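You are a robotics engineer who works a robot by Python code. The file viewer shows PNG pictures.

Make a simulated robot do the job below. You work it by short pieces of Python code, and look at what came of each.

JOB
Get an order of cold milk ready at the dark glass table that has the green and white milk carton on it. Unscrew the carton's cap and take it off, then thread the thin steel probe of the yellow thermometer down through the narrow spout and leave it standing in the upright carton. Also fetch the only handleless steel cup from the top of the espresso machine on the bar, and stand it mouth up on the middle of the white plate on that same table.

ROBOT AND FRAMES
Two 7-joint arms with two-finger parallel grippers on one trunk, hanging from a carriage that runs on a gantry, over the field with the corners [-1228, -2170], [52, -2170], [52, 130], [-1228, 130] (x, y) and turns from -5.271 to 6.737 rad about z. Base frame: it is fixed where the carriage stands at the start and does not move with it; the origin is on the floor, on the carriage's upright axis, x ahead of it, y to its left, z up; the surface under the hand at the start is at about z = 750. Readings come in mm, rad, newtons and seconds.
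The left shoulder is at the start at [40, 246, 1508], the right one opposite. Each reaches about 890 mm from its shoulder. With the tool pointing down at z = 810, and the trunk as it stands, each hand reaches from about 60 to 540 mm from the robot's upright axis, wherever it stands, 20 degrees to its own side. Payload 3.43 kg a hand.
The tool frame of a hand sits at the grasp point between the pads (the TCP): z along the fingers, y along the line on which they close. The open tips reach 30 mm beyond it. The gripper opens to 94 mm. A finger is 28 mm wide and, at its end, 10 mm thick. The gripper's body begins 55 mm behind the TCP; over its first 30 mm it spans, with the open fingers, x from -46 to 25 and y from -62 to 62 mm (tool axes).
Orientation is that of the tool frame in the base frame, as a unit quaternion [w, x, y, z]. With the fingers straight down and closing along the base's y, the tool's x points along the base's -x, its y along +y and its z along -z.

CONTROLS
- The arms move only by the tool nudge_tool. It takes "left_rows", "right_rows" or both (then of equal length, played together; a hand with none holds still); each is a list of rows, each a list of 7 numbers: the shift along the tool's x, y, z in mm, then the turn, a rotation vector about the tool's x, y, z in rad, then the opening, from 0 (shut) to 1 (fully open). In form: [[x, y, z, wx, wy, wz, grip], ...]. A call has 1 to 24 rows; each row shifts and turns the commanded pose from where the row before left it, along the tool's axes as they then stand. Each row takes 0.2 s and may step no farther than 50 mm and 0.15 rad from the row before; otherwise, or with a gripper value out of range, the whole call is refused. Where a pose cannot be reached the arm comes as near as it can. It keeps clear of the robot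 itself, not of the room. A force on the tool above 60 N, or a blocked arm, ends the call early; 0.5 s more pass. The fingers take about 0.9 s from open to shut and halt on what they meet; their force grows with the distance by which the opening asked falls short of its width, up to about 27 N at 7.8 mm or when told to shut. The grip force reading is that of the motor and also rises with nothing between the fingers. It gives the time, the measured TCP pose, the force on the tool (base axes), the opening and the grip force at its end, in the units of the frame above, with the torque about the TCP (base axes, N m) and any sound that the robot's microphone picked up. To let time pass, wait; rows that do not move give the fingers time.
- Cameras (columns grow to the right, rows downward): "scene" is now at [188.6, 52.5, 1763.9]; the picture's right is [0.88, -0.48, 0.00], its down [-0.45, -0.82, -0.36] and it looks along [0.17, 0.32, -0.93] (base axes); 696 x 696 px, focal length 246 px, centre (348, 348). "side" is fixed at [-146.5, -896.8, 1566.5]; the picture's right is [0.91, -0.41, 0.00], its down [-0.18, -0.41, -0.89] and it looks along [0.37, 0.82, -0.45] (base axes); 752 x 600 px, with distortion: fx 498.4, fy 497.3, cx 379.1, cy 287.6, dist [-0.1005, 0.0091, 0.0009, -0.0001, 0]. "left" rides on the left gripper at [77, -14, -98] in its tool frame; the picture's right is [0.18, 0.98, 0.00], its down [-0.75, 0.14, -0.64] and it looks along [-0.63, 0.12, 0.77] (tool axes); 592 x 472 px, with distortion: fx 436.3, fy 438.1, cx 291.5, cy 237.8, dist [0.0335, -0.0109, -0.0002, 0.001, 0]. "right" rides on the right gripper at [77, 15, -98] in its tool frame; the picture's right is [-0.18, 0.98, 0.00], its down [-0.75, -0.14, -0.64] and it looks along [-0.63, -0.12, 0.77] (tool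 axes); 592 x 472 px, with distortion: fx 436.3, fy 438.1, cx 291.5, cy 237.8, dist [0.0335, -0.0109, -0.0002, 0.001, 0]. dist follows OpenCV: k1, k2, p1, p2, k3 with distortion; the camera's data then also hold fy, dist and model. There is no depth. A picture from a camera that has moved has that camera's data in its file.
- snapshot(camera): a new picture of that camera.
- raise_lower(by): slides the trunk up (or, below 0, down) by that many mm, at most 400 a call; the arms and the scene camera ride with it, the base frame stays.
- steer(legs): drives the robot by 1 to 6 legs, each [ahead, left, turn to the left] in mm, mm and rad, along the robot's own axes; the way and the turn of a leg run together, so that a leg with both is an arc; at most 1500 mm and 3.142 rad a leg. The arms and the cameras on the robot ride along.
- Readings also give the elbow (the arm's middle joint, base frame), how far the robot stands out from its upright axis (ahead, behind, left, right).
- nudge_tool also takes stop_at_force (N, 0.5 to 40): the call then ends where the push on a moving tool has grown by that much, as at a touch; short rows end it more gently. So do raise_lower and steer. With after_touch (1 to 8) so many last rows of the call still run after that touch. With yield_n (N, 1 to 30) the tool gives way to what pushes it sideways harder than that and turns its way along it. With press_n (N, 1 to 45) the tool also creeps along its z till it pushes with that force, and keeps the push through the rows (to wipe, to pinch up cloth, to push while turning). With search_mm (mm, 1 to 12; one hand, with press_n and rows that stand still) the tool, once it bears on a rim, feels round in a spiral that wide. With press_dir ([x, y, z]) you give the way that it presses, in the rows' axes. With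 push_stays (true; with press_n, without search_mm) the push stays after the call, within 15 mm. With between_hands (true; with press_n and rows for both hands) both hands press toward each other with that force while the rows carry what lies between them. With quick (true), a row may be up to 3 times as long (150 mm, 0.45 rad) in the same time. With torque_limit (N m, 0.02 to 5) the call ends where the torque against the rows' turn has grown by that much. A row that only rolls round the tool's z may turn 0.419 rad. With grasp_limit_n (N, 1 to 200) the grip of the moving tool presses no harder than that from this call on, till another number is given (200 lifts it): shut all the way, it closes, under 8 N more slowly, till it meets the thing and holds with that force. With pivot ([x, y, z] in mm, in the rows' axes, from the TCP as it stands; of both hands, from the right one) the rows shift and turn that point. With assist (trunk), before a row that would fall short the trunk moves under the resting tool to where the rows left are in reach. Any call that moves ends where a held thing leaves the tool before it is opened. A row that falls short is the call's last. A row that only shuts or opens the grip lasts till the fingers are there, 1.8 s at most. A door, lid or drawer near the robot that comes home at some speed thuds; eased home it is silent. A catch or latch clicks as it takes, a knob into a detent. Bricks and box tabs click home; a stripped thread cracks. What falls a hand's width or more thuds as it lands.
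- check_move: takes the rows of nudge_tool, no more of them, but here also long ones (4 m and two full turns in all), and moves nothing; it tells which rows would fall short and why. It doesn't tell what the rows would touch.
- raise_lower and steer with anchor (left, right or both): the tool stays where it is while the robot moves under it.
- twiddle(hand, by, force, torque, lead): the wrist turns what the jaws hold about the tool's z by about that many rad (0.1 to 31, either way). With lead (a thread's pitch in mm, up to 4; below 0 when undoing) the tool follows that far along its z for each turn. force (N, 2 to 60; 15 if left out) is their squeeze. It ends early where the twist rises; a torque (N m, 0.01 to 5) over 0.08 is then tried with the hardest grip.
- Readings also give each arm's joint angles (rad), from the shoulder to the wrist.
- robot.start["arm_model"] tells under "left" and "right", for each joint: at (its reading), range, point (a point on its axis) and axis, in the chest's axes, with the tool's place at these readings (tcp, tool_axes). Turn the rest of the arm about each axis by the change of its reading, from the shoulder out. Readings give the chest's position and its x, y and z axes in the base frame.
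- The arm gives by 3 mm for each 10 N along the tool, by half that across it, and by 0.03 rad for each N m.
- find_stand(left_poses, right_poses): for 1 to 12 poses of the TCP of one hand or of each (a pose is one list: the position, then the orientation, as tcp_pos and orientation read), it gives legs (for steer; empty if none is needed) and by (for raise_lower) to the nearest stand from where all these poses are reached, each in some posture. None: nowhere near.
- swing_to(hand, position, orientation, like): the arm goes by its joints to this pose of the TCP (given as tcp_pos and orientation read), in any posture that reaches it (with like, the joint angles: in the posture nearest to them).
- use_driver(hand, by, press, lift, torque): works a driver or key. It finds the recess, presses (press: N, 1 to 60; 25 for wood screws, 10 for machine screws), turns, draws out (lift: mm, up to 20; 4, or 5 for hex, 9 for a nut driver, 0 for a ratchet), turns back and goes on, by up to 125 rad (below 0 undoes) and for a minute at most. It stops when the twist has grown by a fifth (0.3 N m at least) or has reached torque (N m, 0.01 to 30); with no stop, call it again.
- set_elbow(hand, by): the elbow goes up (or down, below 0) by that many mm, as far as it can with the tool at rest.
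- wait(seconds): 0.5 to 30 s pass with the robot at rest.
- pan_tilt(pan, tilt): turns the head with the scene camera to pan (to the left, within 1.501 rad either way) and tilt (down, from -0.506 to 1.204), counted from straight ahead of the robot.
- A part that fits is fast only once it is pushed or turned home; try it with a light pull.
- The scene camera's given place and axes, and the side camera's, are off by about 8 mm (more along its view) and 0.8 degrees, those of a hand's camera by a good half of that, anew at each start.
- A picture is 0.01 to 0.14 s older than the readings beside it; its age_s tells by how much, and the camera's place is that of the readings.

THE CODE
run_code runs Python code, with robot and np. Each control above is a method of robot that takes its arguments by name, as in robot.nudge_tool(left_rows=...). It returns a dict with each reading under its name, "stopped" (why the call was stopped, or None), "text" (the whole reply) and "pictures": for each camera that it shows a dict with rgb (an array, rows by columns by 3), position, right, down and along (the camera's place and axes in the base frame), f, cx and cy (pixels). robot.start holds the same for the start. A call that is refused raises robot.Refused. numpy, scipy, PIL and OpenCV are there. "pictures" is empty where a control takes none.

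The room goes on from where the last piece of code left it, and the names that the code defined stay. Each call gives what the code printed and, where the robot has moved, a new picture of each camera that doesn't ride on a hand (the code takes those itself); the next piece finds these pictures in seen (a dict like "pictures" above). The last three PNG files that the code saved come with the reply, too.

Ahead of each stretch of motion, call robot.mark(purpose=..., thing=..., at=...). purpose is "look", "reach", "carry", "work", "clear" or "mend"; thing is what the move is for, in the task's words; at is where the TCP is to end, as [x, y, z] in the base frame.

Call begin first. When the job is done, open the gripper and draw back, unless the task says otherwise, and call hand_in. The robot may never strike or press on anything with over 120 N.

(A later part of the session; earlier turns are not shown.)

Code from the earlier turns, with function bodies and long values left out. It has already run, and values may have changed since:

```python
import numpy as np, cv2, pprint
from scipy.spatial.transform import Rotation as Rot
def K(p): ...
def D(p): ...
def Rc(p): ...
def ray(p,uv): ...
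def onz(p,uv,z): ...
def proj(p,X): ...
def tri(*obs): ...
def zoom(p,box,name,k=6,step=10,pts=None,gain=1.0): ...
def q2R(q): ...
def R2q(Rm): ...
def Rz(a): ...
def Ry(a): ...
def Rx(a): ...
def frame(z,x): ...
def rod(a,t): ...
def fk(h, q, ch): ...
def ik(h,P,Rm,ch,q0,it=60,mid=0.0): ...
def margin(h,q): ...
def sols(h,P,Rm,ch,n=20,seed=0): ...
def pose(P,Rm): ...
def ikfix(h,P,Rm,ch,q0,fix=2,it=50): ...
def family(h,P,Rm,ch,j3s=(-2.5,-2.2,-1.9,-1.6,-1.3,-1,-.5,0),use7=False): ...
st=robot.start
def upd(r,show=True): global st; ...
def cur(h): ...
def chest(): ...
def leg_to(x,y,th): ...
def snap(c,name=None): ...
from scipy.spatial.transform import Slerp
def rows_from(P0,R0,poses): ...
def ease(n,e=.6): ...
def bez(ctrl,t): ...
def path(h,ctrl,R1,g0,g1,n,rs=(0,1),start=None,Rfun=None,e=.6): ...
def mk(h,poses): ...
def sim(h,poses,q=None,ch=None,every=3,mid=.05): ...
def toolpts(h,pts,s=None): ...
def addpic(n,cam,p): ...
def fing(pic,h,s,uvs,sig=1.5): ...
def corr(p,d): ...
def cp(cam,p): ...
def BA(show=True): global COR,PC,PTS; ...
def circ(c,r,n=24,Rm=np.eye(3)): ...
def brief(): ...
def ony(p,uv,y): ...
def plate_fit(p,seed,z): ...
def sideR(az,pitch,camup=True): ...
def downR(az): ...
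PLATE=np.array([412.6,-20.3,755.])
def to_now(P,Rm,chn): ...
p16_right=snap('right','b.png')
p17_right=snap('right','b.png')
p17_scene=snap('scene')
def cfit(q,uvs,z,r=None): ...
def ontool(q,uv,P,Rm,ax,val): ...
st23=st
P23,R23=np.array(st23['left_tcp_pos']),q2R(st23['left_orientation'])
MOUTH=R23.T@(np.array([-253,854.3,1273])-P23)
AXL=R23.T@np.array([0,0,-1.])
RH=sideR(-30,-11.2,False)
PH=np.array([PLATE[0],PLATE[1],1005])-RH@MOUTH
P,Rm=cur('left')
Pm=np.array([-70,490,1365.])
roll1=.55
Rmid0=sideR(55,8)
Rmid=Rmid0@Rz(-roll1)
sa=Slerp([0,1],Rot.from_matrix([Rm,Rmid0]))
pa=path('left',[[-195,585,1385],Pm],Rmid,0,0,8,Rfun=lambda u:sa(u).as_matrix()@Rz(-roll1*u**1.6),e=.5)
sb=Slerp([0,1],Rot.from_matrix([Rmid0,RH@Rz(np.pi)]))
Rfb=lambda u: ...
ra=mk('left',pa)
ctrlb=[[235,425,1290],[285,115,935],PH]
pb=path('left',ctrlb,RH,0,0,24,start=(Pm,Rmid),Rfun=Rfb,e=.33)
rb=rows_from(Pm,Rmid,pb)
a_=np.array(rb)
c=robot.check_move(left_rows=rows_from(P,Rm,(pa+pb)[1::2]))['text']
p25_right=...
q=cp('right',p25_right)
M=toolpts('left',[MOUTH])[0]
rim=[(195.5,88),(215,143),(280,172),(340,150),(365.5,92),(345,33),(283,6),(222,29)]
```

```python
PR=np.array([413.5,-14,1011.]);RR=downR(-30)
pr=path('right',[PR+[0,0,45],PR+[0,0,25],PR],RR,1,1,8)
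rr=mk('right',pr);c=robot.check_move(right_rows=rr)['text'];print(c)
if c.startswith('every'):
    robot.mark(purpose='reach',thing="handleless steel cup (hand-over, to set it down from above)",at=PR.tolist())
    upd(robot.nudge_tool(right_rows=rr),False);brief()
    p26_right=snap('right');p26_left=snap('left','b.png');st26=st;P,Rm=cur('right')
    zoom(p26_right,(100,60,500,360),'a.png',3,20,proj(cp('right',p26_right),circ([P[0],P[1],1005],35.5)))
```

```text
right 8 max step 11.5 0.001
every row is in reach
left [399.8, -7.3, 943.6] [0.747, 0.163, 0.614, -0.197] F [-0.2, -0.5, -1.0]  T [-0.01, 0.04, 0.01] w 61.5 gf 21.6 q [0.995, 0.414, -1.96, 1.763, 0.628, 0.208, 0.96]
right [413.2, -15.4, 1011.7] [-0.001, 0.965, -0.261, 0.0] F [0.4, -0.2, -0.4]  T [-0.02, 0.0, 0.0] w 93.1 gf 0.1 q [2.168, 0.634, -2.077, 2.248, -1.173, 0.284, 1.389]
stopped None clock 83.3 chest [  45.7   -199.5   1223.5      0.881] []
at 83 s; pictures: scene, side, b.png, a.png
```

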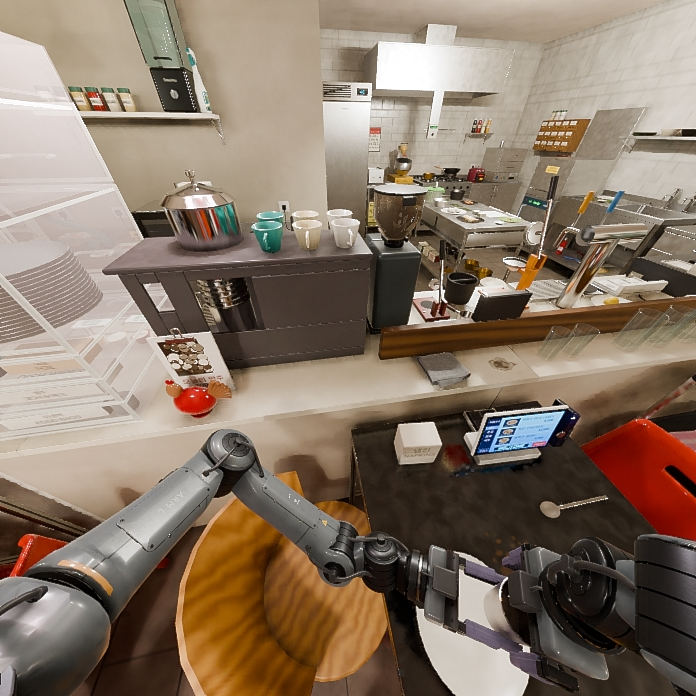

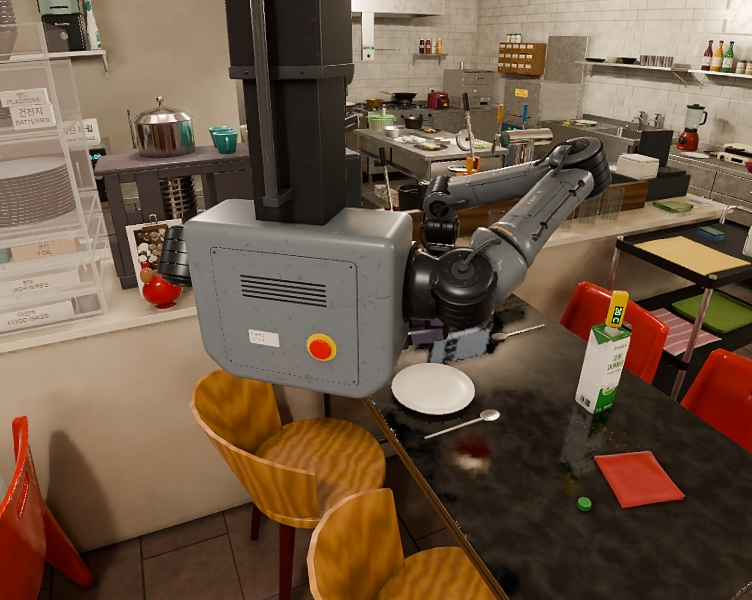

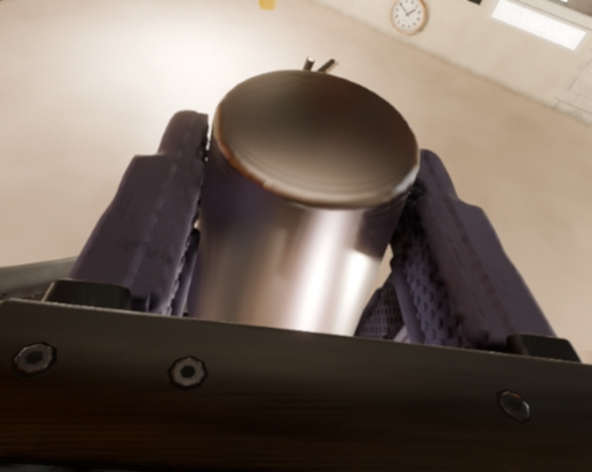

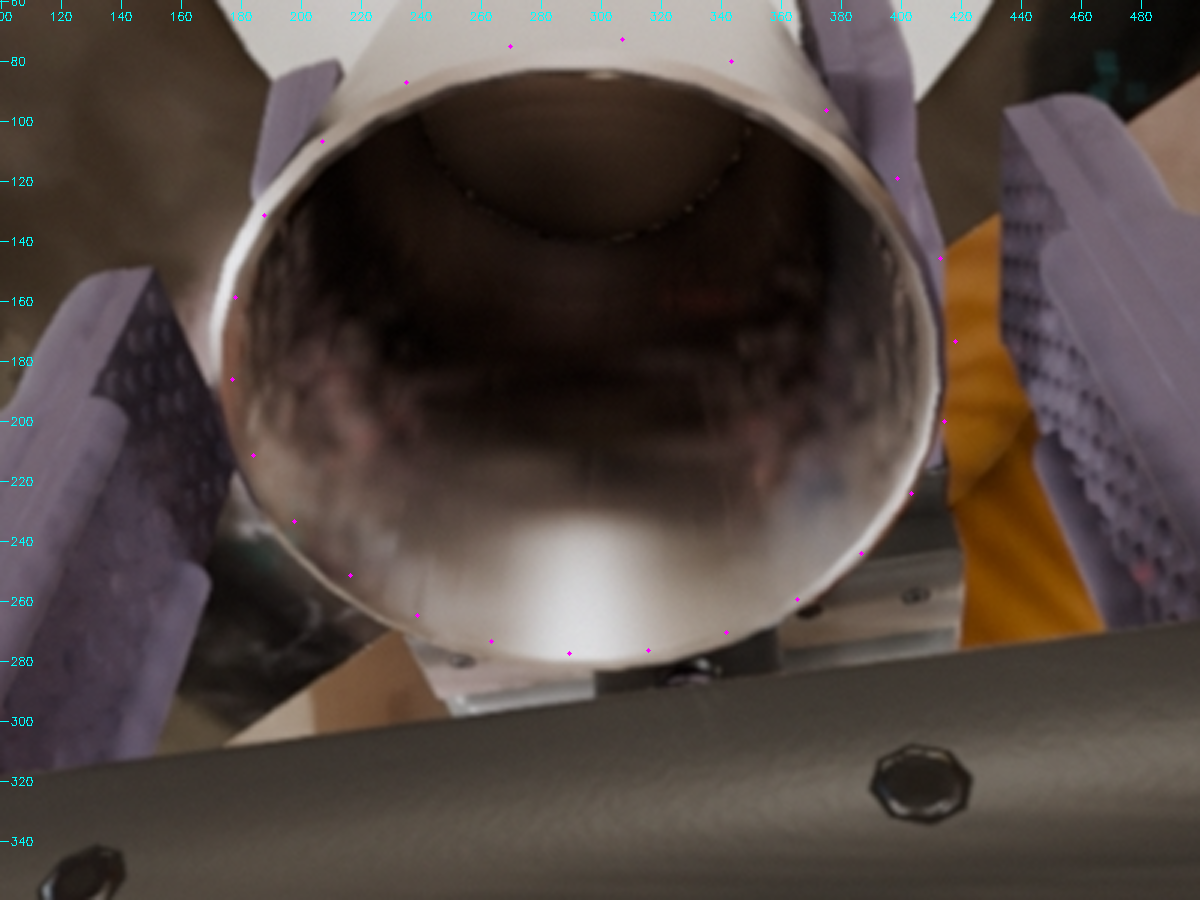

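```python
upd(robot.nudge_tool(right_rows=[[-1,-1.4,0,0,0,0,.9],[0,0,0,0,0,0,0]],grasp_limit_n=20),False);brief()
p27_right=snap('right','a.png');st27=st
Pl,Rl=cur('left');Pr,Rr=cur('right')
d=np.array([np.cos(np.radians(30)),-np.sin(np.radians(30)),0])
PLend=Pl-150*d+[0,35,45]
pl=path('left',[Pl-90*d,PLend],sideR(-20,-3,False),1,1,14,rs=(.4,1))
PRend=np.array([PLATE[0]-.3,PLATE[1],856.])
pr=[(Pr,Rr,0)]*5+path('right',[PRend],Rr,0,0,9,e=.8)
sim('left',pl)
print(robot.check_move(left_rows=mk('left',pl),right_rows=mk('right',pr))['text'])
```

```text
left [399.7, -8.0, 943.1] [0.746, 0.161, 0.616, -0.196] F [-0.2, 3.2, -1.6]  T [-0.1, 0.02, 0.04] w 61.5 gf 21.4 q [0.993, 0.414, -1.958, 1.761, 0.628, 0.208, 0.963]
right [413.0, -12.8, 1011.8] [0.002, 0.965, -0.26, 0.0] F [-1.1, -2.6, 0.4]  T [-0.08, 0.0, 0.04] w 71.7 gf 15.6 q [2.164, 0.625, -2.075, 2.238, -1.176, 0.295, 1.386]
stopped None clock 85.1 chest [  45.7   -199.5   1223.5      0.881] []
0 [394.  -5. 943.] [ 0.97  0.44 -1.94  1.78  0.6   0.22  0.94] err 0.0 0.0 elb [ -46.  262. 1035.] w [231.  87. 907.]
3 [365.  14. 946.] [ 0.93  0.56 -1.88  1.86  0.54  0.27  0.9 ] err 0.0 0.0 elb [ -86.  269. 1034.] w [202. 106. 910.]
6 [328.  42. 954.] [ 0.9   0.71 -1.82  1.97  0.47  0.28  0.86] err 0.0 0.0 elb [-137.  277. 1046.] w [163. 129. 923.]
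9 [295.  73. 970.] [ 0.88  0.88 -1.76  2.11  0.4   0.22  0.85] err 0.0 0.0 elb [-188.  281. 1066.] w [122. 148. 949.]
12 [274.  97. 985.] [ 0.86  1.   -1.69  2.2   0.35  0.17  0.86] err 0.0 0.0 elb [-225.  280. 1084.] w [ 96. 164. 973.]
13 [270. 102. 988.] [ 0.86  1.02 -1.67  2.21  0.33  0.16  0.86] err 0.0 0.0 elb [-232.  279. 1088.] w [ 92. 167. 978.]
left 14 max step 16.3 0.033
right 14 max step 24.2 0.0
every row is in reach
at 85 s; pictures: scene, side, a.png
```

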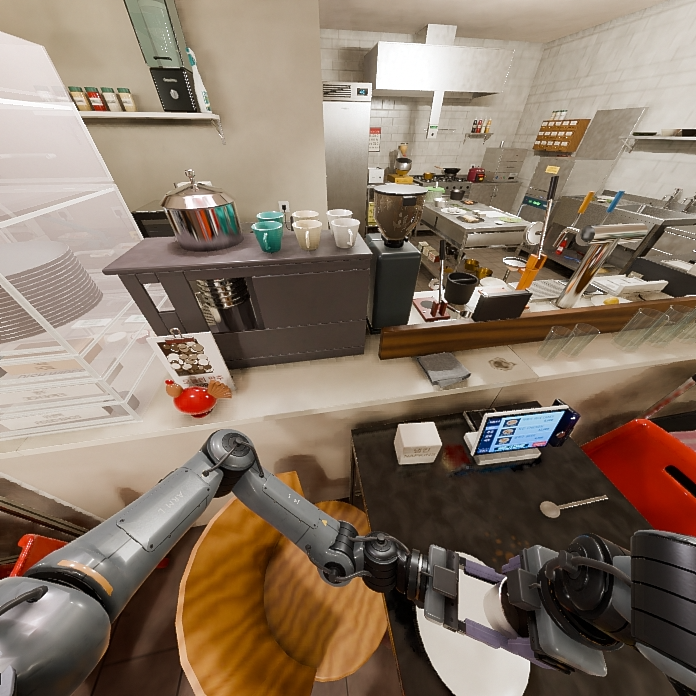

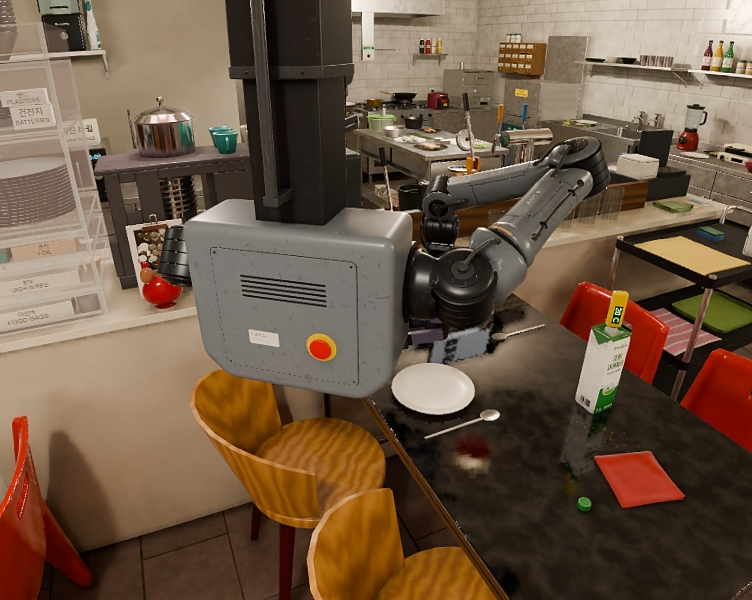

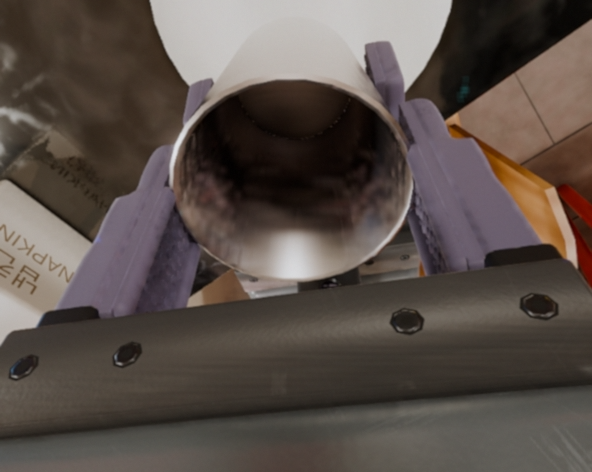

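```python
robot.mark(purpose='carry',thing="handleless steel cup",at=[PLATE[0],PLATE[1],847])
upd(robot.nudge_tool(left_rows=[[0,0,0,0,0,0,1]]),False);brief()
if st['right_grip_width']>66 and st['right_grip_force']>10:
    Pl,Rl=cur('left');Pr,Rr=cur('right')
    pl=path('left',[Pl-90*d,PLend],sideR(-20,-3,False),1,1,14,rs=(.4,1),e=.4)
    PRend=np.array([412.3,-20.2,860.])
    pr=[(Pr,Rr,0)]*5+path('right',[PRend],downR(-30),0,0,9,e=.8)
    upd(robot.nudge_tool(left_rows=mk('left',pl),right_rows=mk('right',pr)),False);brief()
p28_right=snap('right','a.png');st28=st
sd=snap('side');P,Rm=cur('right')
zoom(sd,(375,300,495,425),'b.png',7,10,proj(PC['S'],np.r_[circ([P[0],P[1],P[2]-90],26,12),[[PLATE[0],PLATE[1],756]]]))
```

```text
left [399.3, -8.6, 942.9] [0.747, 0.161, 0.614, -0.197] F [-0.2, 0.7, 0.2] [0.72, 1.29, -0.32] T [-0.01, 0.02, -0.02] w 93.6 gf 0.0 q [0.993, 0.414, -1.958, 1.763, 0.628, 0.206, 0.962]
right [411.4, -12.6, 1011.1] [0.001, 0.965, -0.261, 0.0] F [-0.3, -0.1, 0.1] [-0.43, -1.53, -0.06] T [0.0, 0.02, -0.01] w 71.6 gf 15.9 q [2.162, 0.627, -2.075, 2.238, -1.175, 0.29, 1.386]
stopped None clock 85.8 chest [  45.7   -199.5   1223.5      0.881] []
left 14 max step 15.1 0.031
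right 14 max step 23.5 0.001
left [271.6, 102.4, 988.9] [0.714, 0.12, 0.678, -0.126] F [-0.5, -0.3, 0.3]  T [-0.02, -0.02, -0.04] w 93.6 gf 0.1 q [1.19, 0.962, -2.075, 2.203, 0.559, 0.138, 0.935]
right [412.8, -21.0, 859.3] [0.002, 0.967, -0.256, 0.001] F [0.8, 0.5, 0.0]  T [0.03, -0.02, -0.01] w 71.6 gf 15.9 q [1.803, 0.578, -2.203, 2.124, -1.042, -0.082, 1.288]
stopped None clock 89.1 chest [  45.7   -199.4   1223.9      0.881] []
at 89 s; pictures: scene, side, a.png, b.png
```

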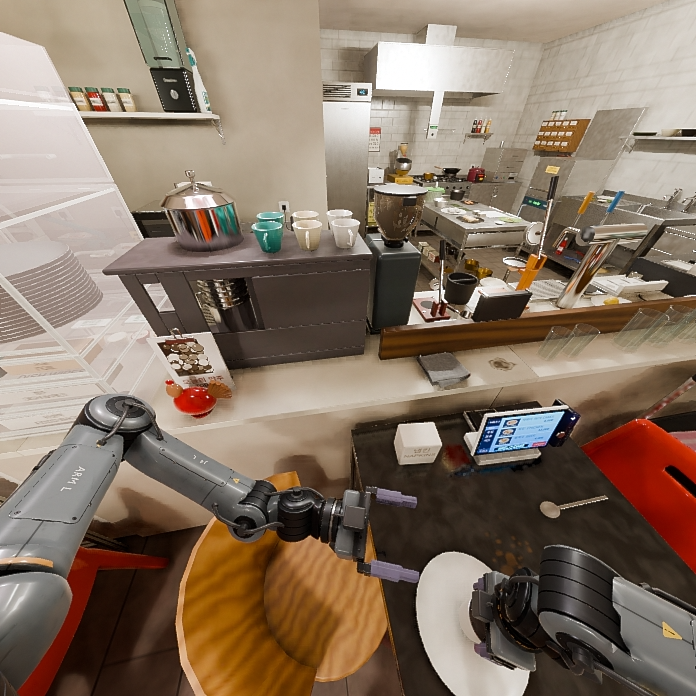

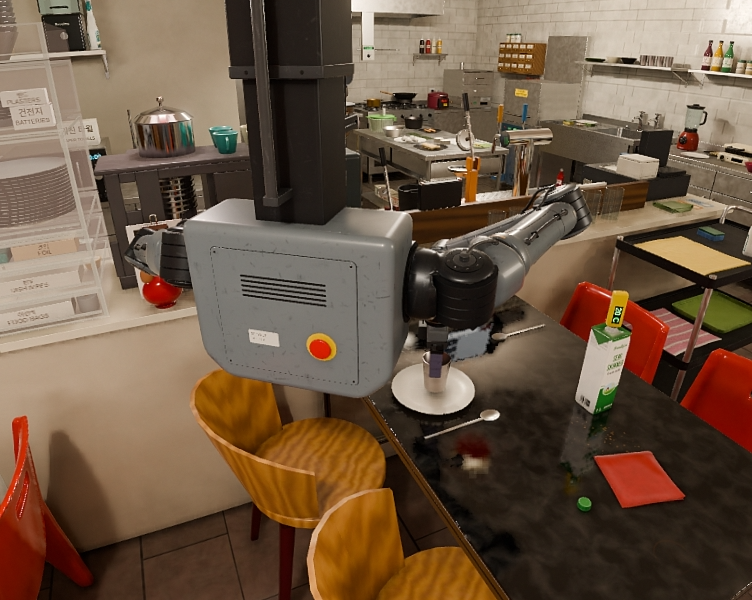

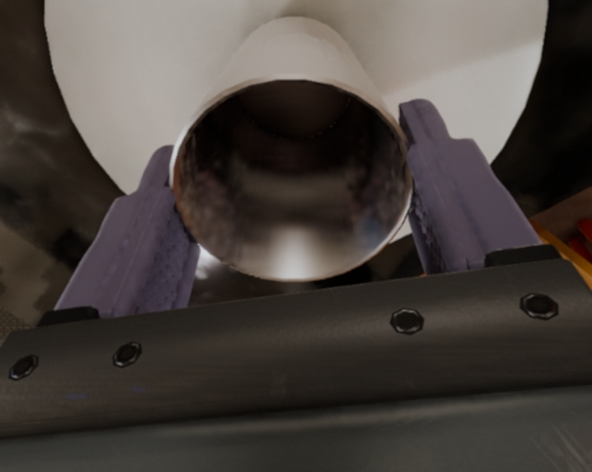

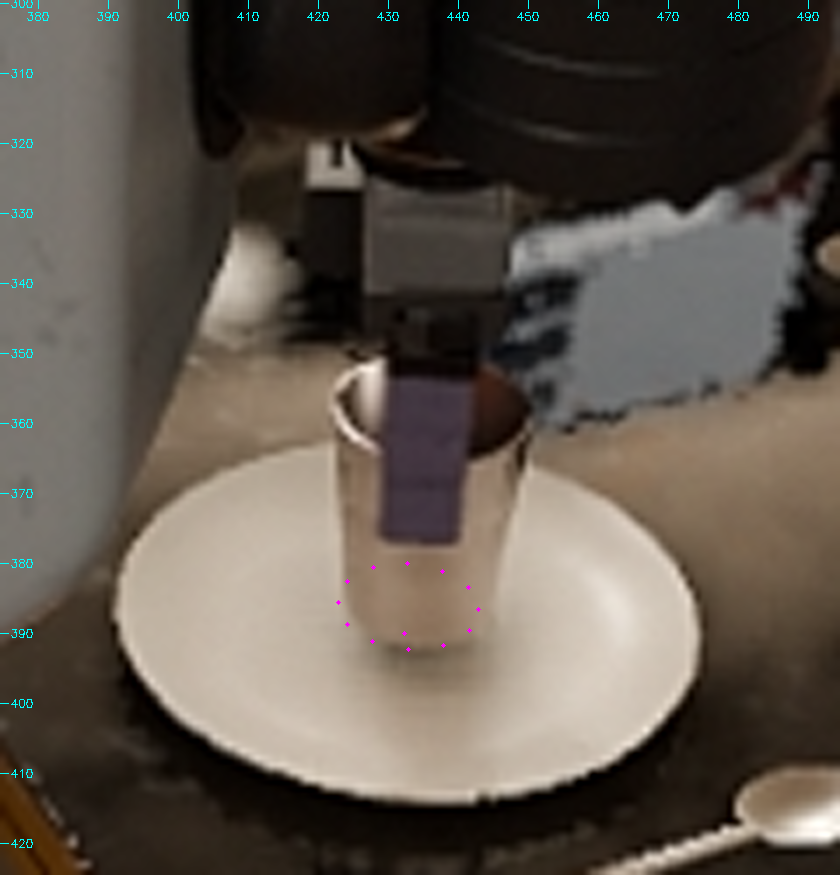

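```python
q=cp('right',p28_right);P,Rm=cur('right')
g=cv2.GaussianBlur(p28_right['rgb'].astype(float).mean(2),(0,0),1);e=[]
for v in range(5,185,15):
    dl=np.diff(g[v,20:135]);e.append((20.5+np.argmax(dl),v))
for v in range(5,155,15):
    dl=np.diff(g[v,495:580]);e.append((495.5+np.argmin(dl),v))
pc=cfit(q,e,768);print('plate',pc)
cb=cfit(q,[(245,38),(268,21),(295,16),(322,22),(345,40)],P[2]-89,r=26);print('cup base',cb)
dxy=np.clip(pc[0][:2]-cb[0][:2],-4,4)*.8;print(dxy)
steps=[4,4,2]+[1]*11
rr=[[float(v) for v in Rm.T@np.array([*(dxy/2*(i<2)),-s_])]+[0,0,0,0] for i,s_ in enumerate(steps)]
upd(robot.nudge_tool(right_rows=rr,stop_at_force=2.5),False);brief()
p29_right=snap('right','a.png')
zoom(snap('side'),(375,300,495,425),'b.png',7,10)
```

```text
plate (array([412. , -19.3, 106.1]), array([-0.3,  0.4, -0.2, -0.4,  0.2,  0.3, -0.1,  0. ,  0.1, -0.2,  0.2,
       -0.1,  0.1,  0.1,  0. , -0.1,  0.1, -0.2, -0. ,  0.1, -0.2,  0.1]))
cup base (array([416.4, -23.1]), array([ 0.7, -0.1, -0.6, -0.2,  0.7]))
[-3.2   3.04]
left [271.7, 102.2, 988.8] [0.714, 0.12, 0.678, -0.126] F [-0.6, 0.1, 0.0]  T [-0.01, 0.01, 0.01] w 93.6 gf 0.0 q [1.189, 0.96, -2.075, 2.201, 0.559, 0.138, 0.935]
right [410.0, -16.8, 847.9] [0.001, 0.967, -0.257, 0.001] F [0.2, -0.1, 0.2]  T [0.05, 0.02, -0.01] w 71.6 gf 16.5 q [1.772, 0.559, -2.206, 2.1, -1.03, -0.103, 1.285]
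stopped stopped in row 8 (right hand): the force on the tool changed by as much as was asked; the commanded pose now lies on the row's line, as far along as the tool got clock 91.1 chest [  45.7   -199.5   1223.9      0.881] ["stopped in row 8 (right hand): the force on the tool changed by as much as was asked; the commanded pose now lies on the row's line, as far along as the tool got"]
at 91 s; pictures: scene, side, a.png, b.png
```

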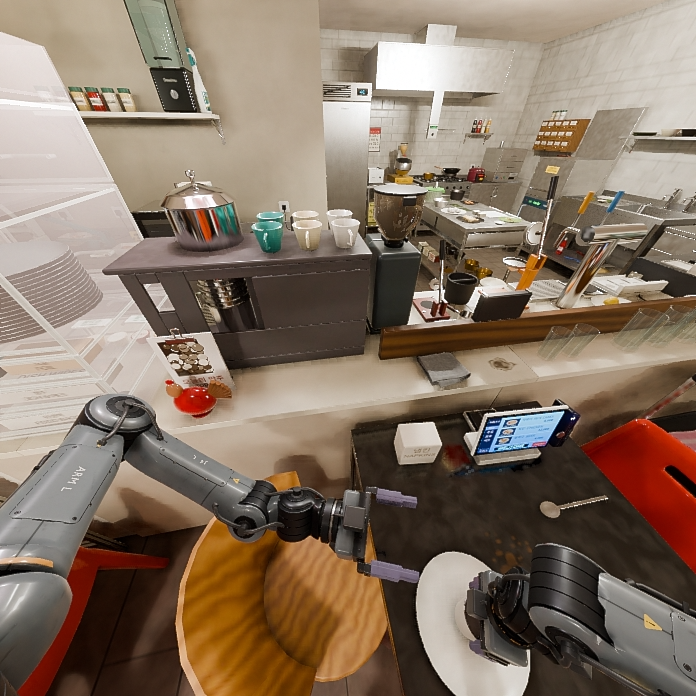

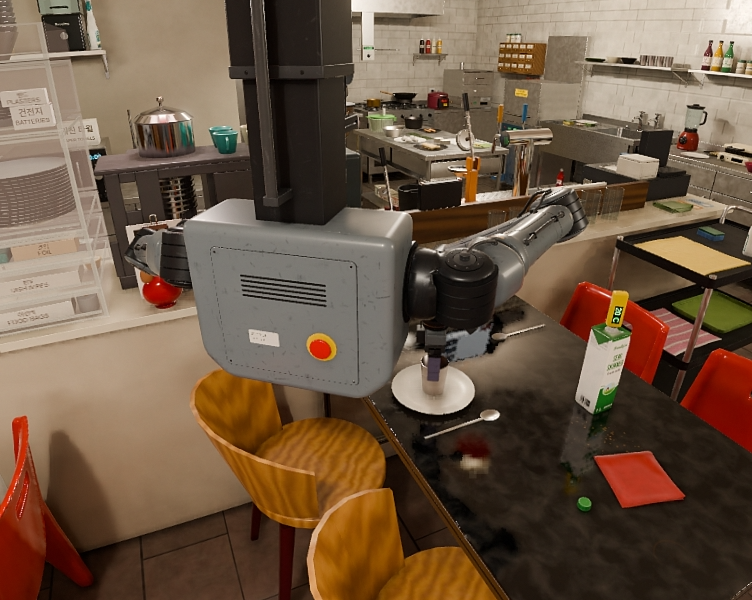

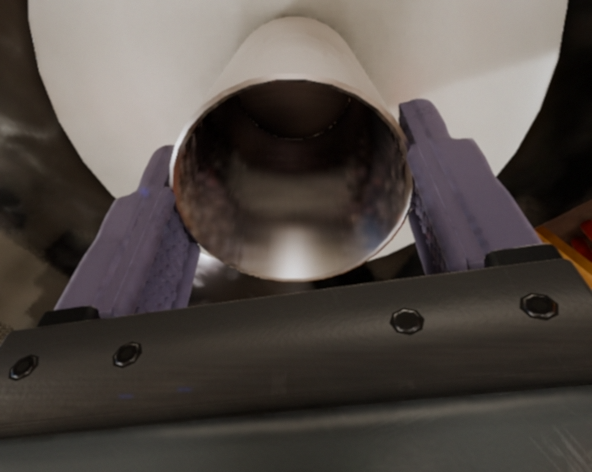

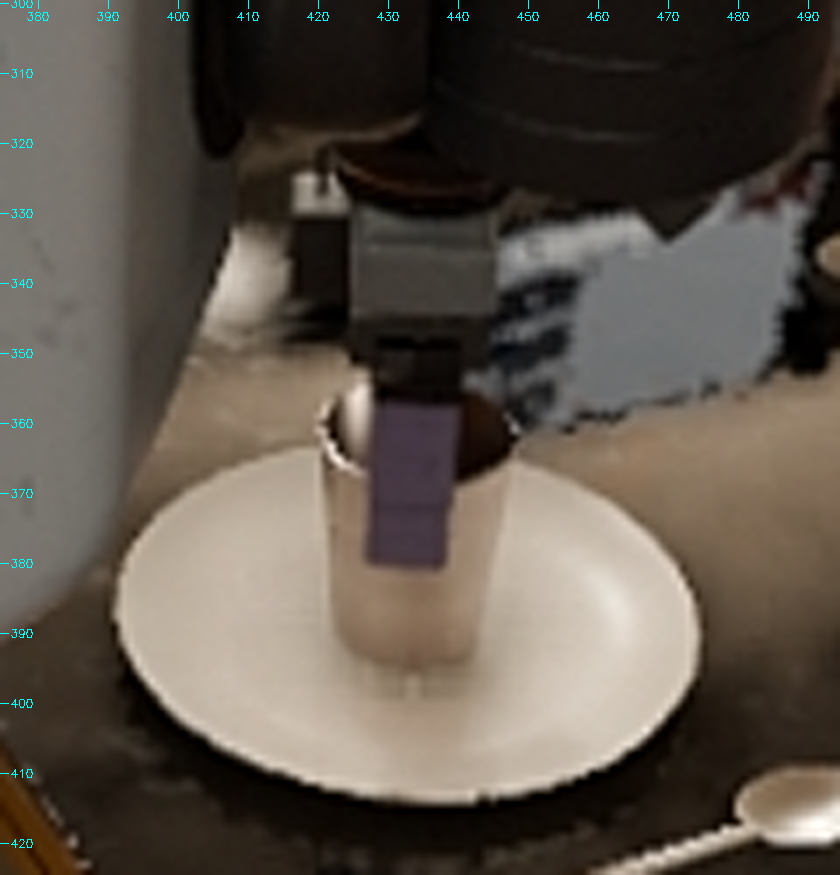

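```python
P,Rm=cur('right');Pe=P+[50,-35,160]
robot.mark(purpose='clear',thing="handleless steel cup",at=Pe.tolist())
upd(robot.nudge_tool(right_rows=[[0,0,0,0,0,0,1]]),False)
P,Rm=cur('right')
pr=path('right',[P+[0,0,70],P+[0,0,120],Pe],Rm,1,1,10,e=.8)
rr=mk('right',pr);c=robot.check_move(right_rows=rr)['text'];print(c,st['right_grip_width'])
if c.startswith('every') and st['right_grip_width']>88:
    upd(robot.nudge_tool(right_rows=rr),False);brief()
sd=snap('side');sc=snap('scene')
zoom(sd,(375,275,700,530),'a.png',3,20)
zoom(sc,(400,530,580,696),'b.png',5,20)
pr_=snap('right','c.png')
```

```text
right 10 max step 23.2 0.0
every row is in reach 93.3
left [271.7, 102.2, 988.8] [0.714, 0.12, 0.678, -0.126] F [0.8, -0.4, -0.9]  T [0.02, 0.01, 0.01] w 93.6 gf 0.1 q [1.189, 0.96, -2.075, 2.201, 0.559, 0.138, 0.935]
right [459.3, -53.9, 1008.5] [0.001, 0.967, -0.256, 0.001] F [-0.4, 0.2, -0.2]  T [0.0, -0.04, 0.0] w 93.3 gf 0.0 q [2.149, 0.833, -2.082, 2.269, -1.278, 0.248, 1.203]
stopped None clock 94.2 chest [  45.7   -199.5   1224.       0.881] []
at 94 s; pictures: scene, side, a.png, b.png, c.png
```

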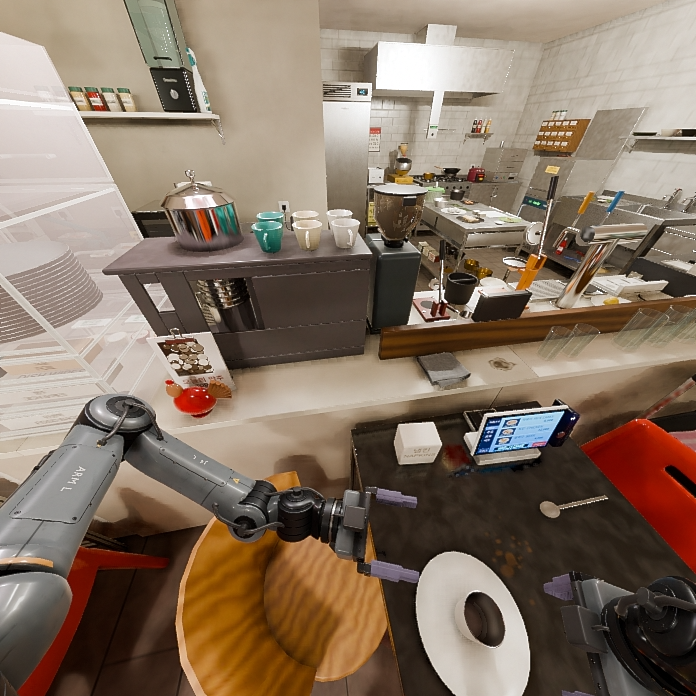

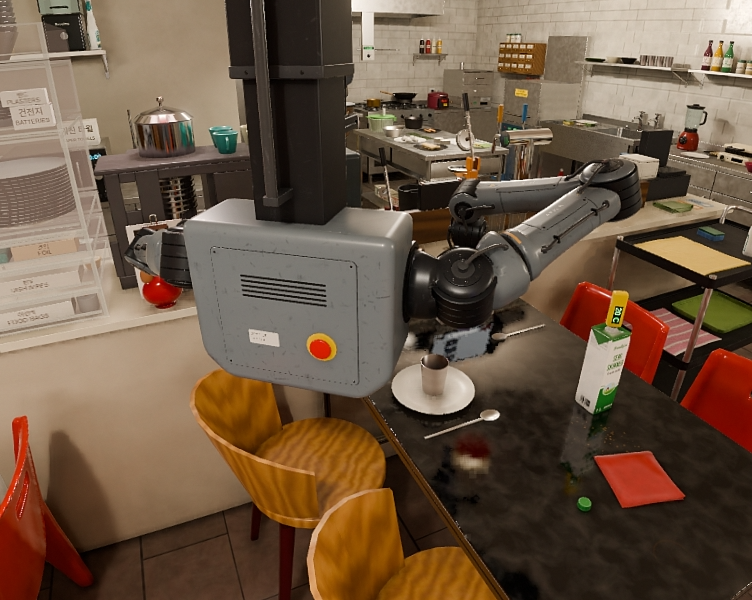

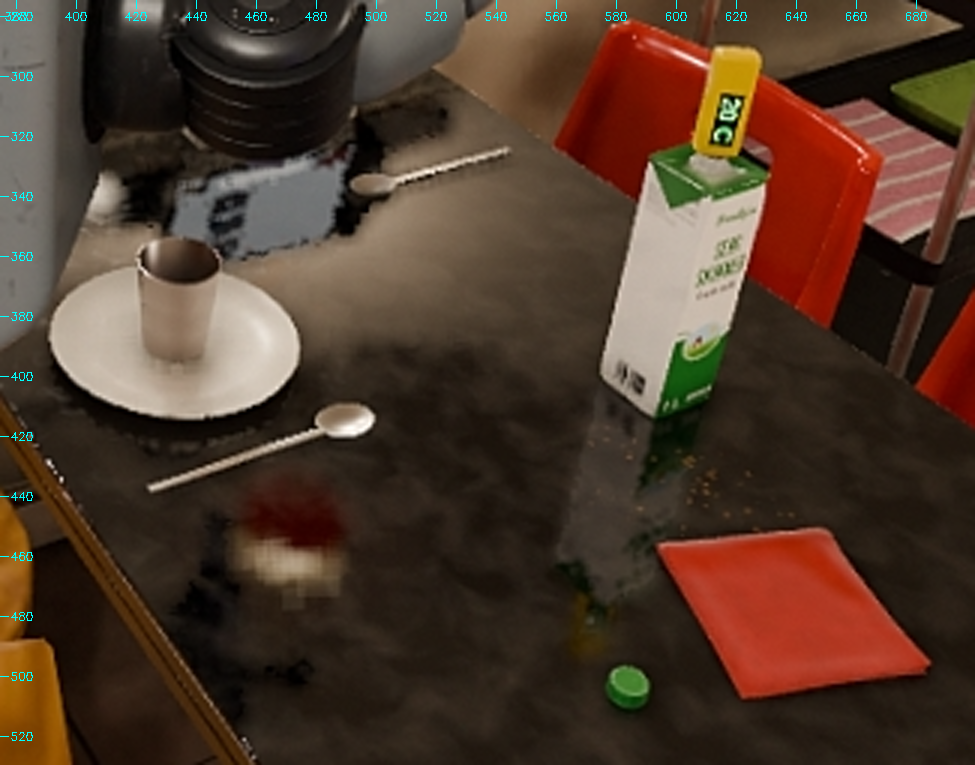

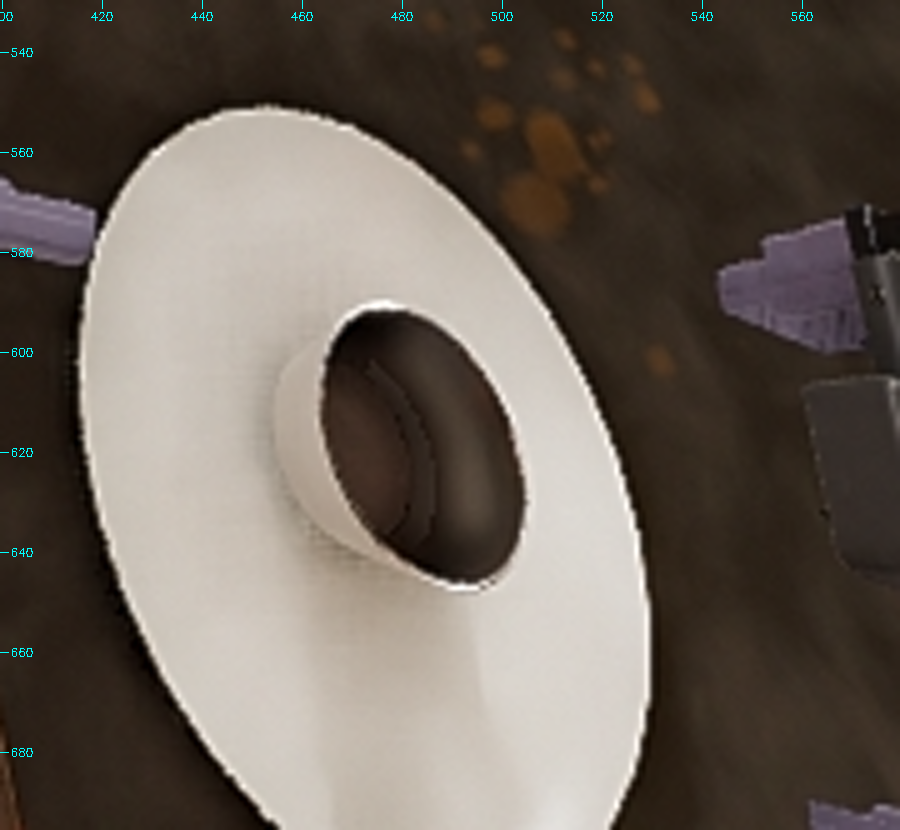

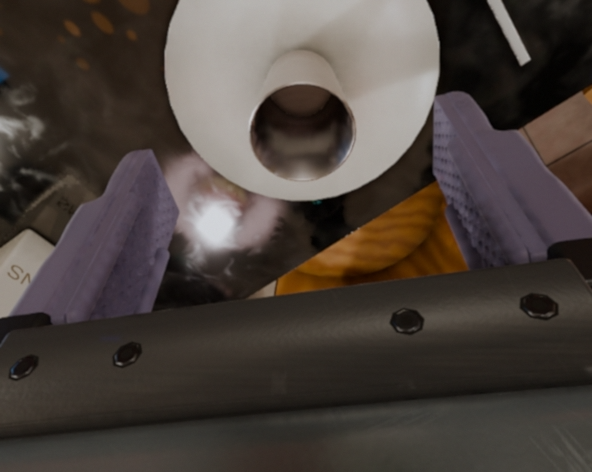

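```python
q=cp('right',pr_)
print('plate',cfit(q,[(178,3),(164,58),(180,125),(235,183),(300,201),(370,182),(420,130),(440,58),(425,3)],768))
print('cup rim',cfit(q,[(248,133),(265,168),(302,182),(340,168),(356,133),(340,97),(302,83),(265,97)],841))
print('carton corner now',proj(PC['S'],PTS['b--']))
```

```text
plate (array([411.6, -17. , 107.2]), array([ 0.4,  0.8, -0.7, -0.9,  0.4,  0.7, -0.2,  0.7, -1.1]))
cup rim (array([409.3, -15. ,  36.4]), array([ 0.4, -0.4, -0.1,  0.4, -0. , -0.2, -0.1,  0.1]))
carton corner now [[592.888 414.628]]
at 94 s; pictures: none, as the robot has not moved
```

Request:
hand_in()

```text
Handed in.
```

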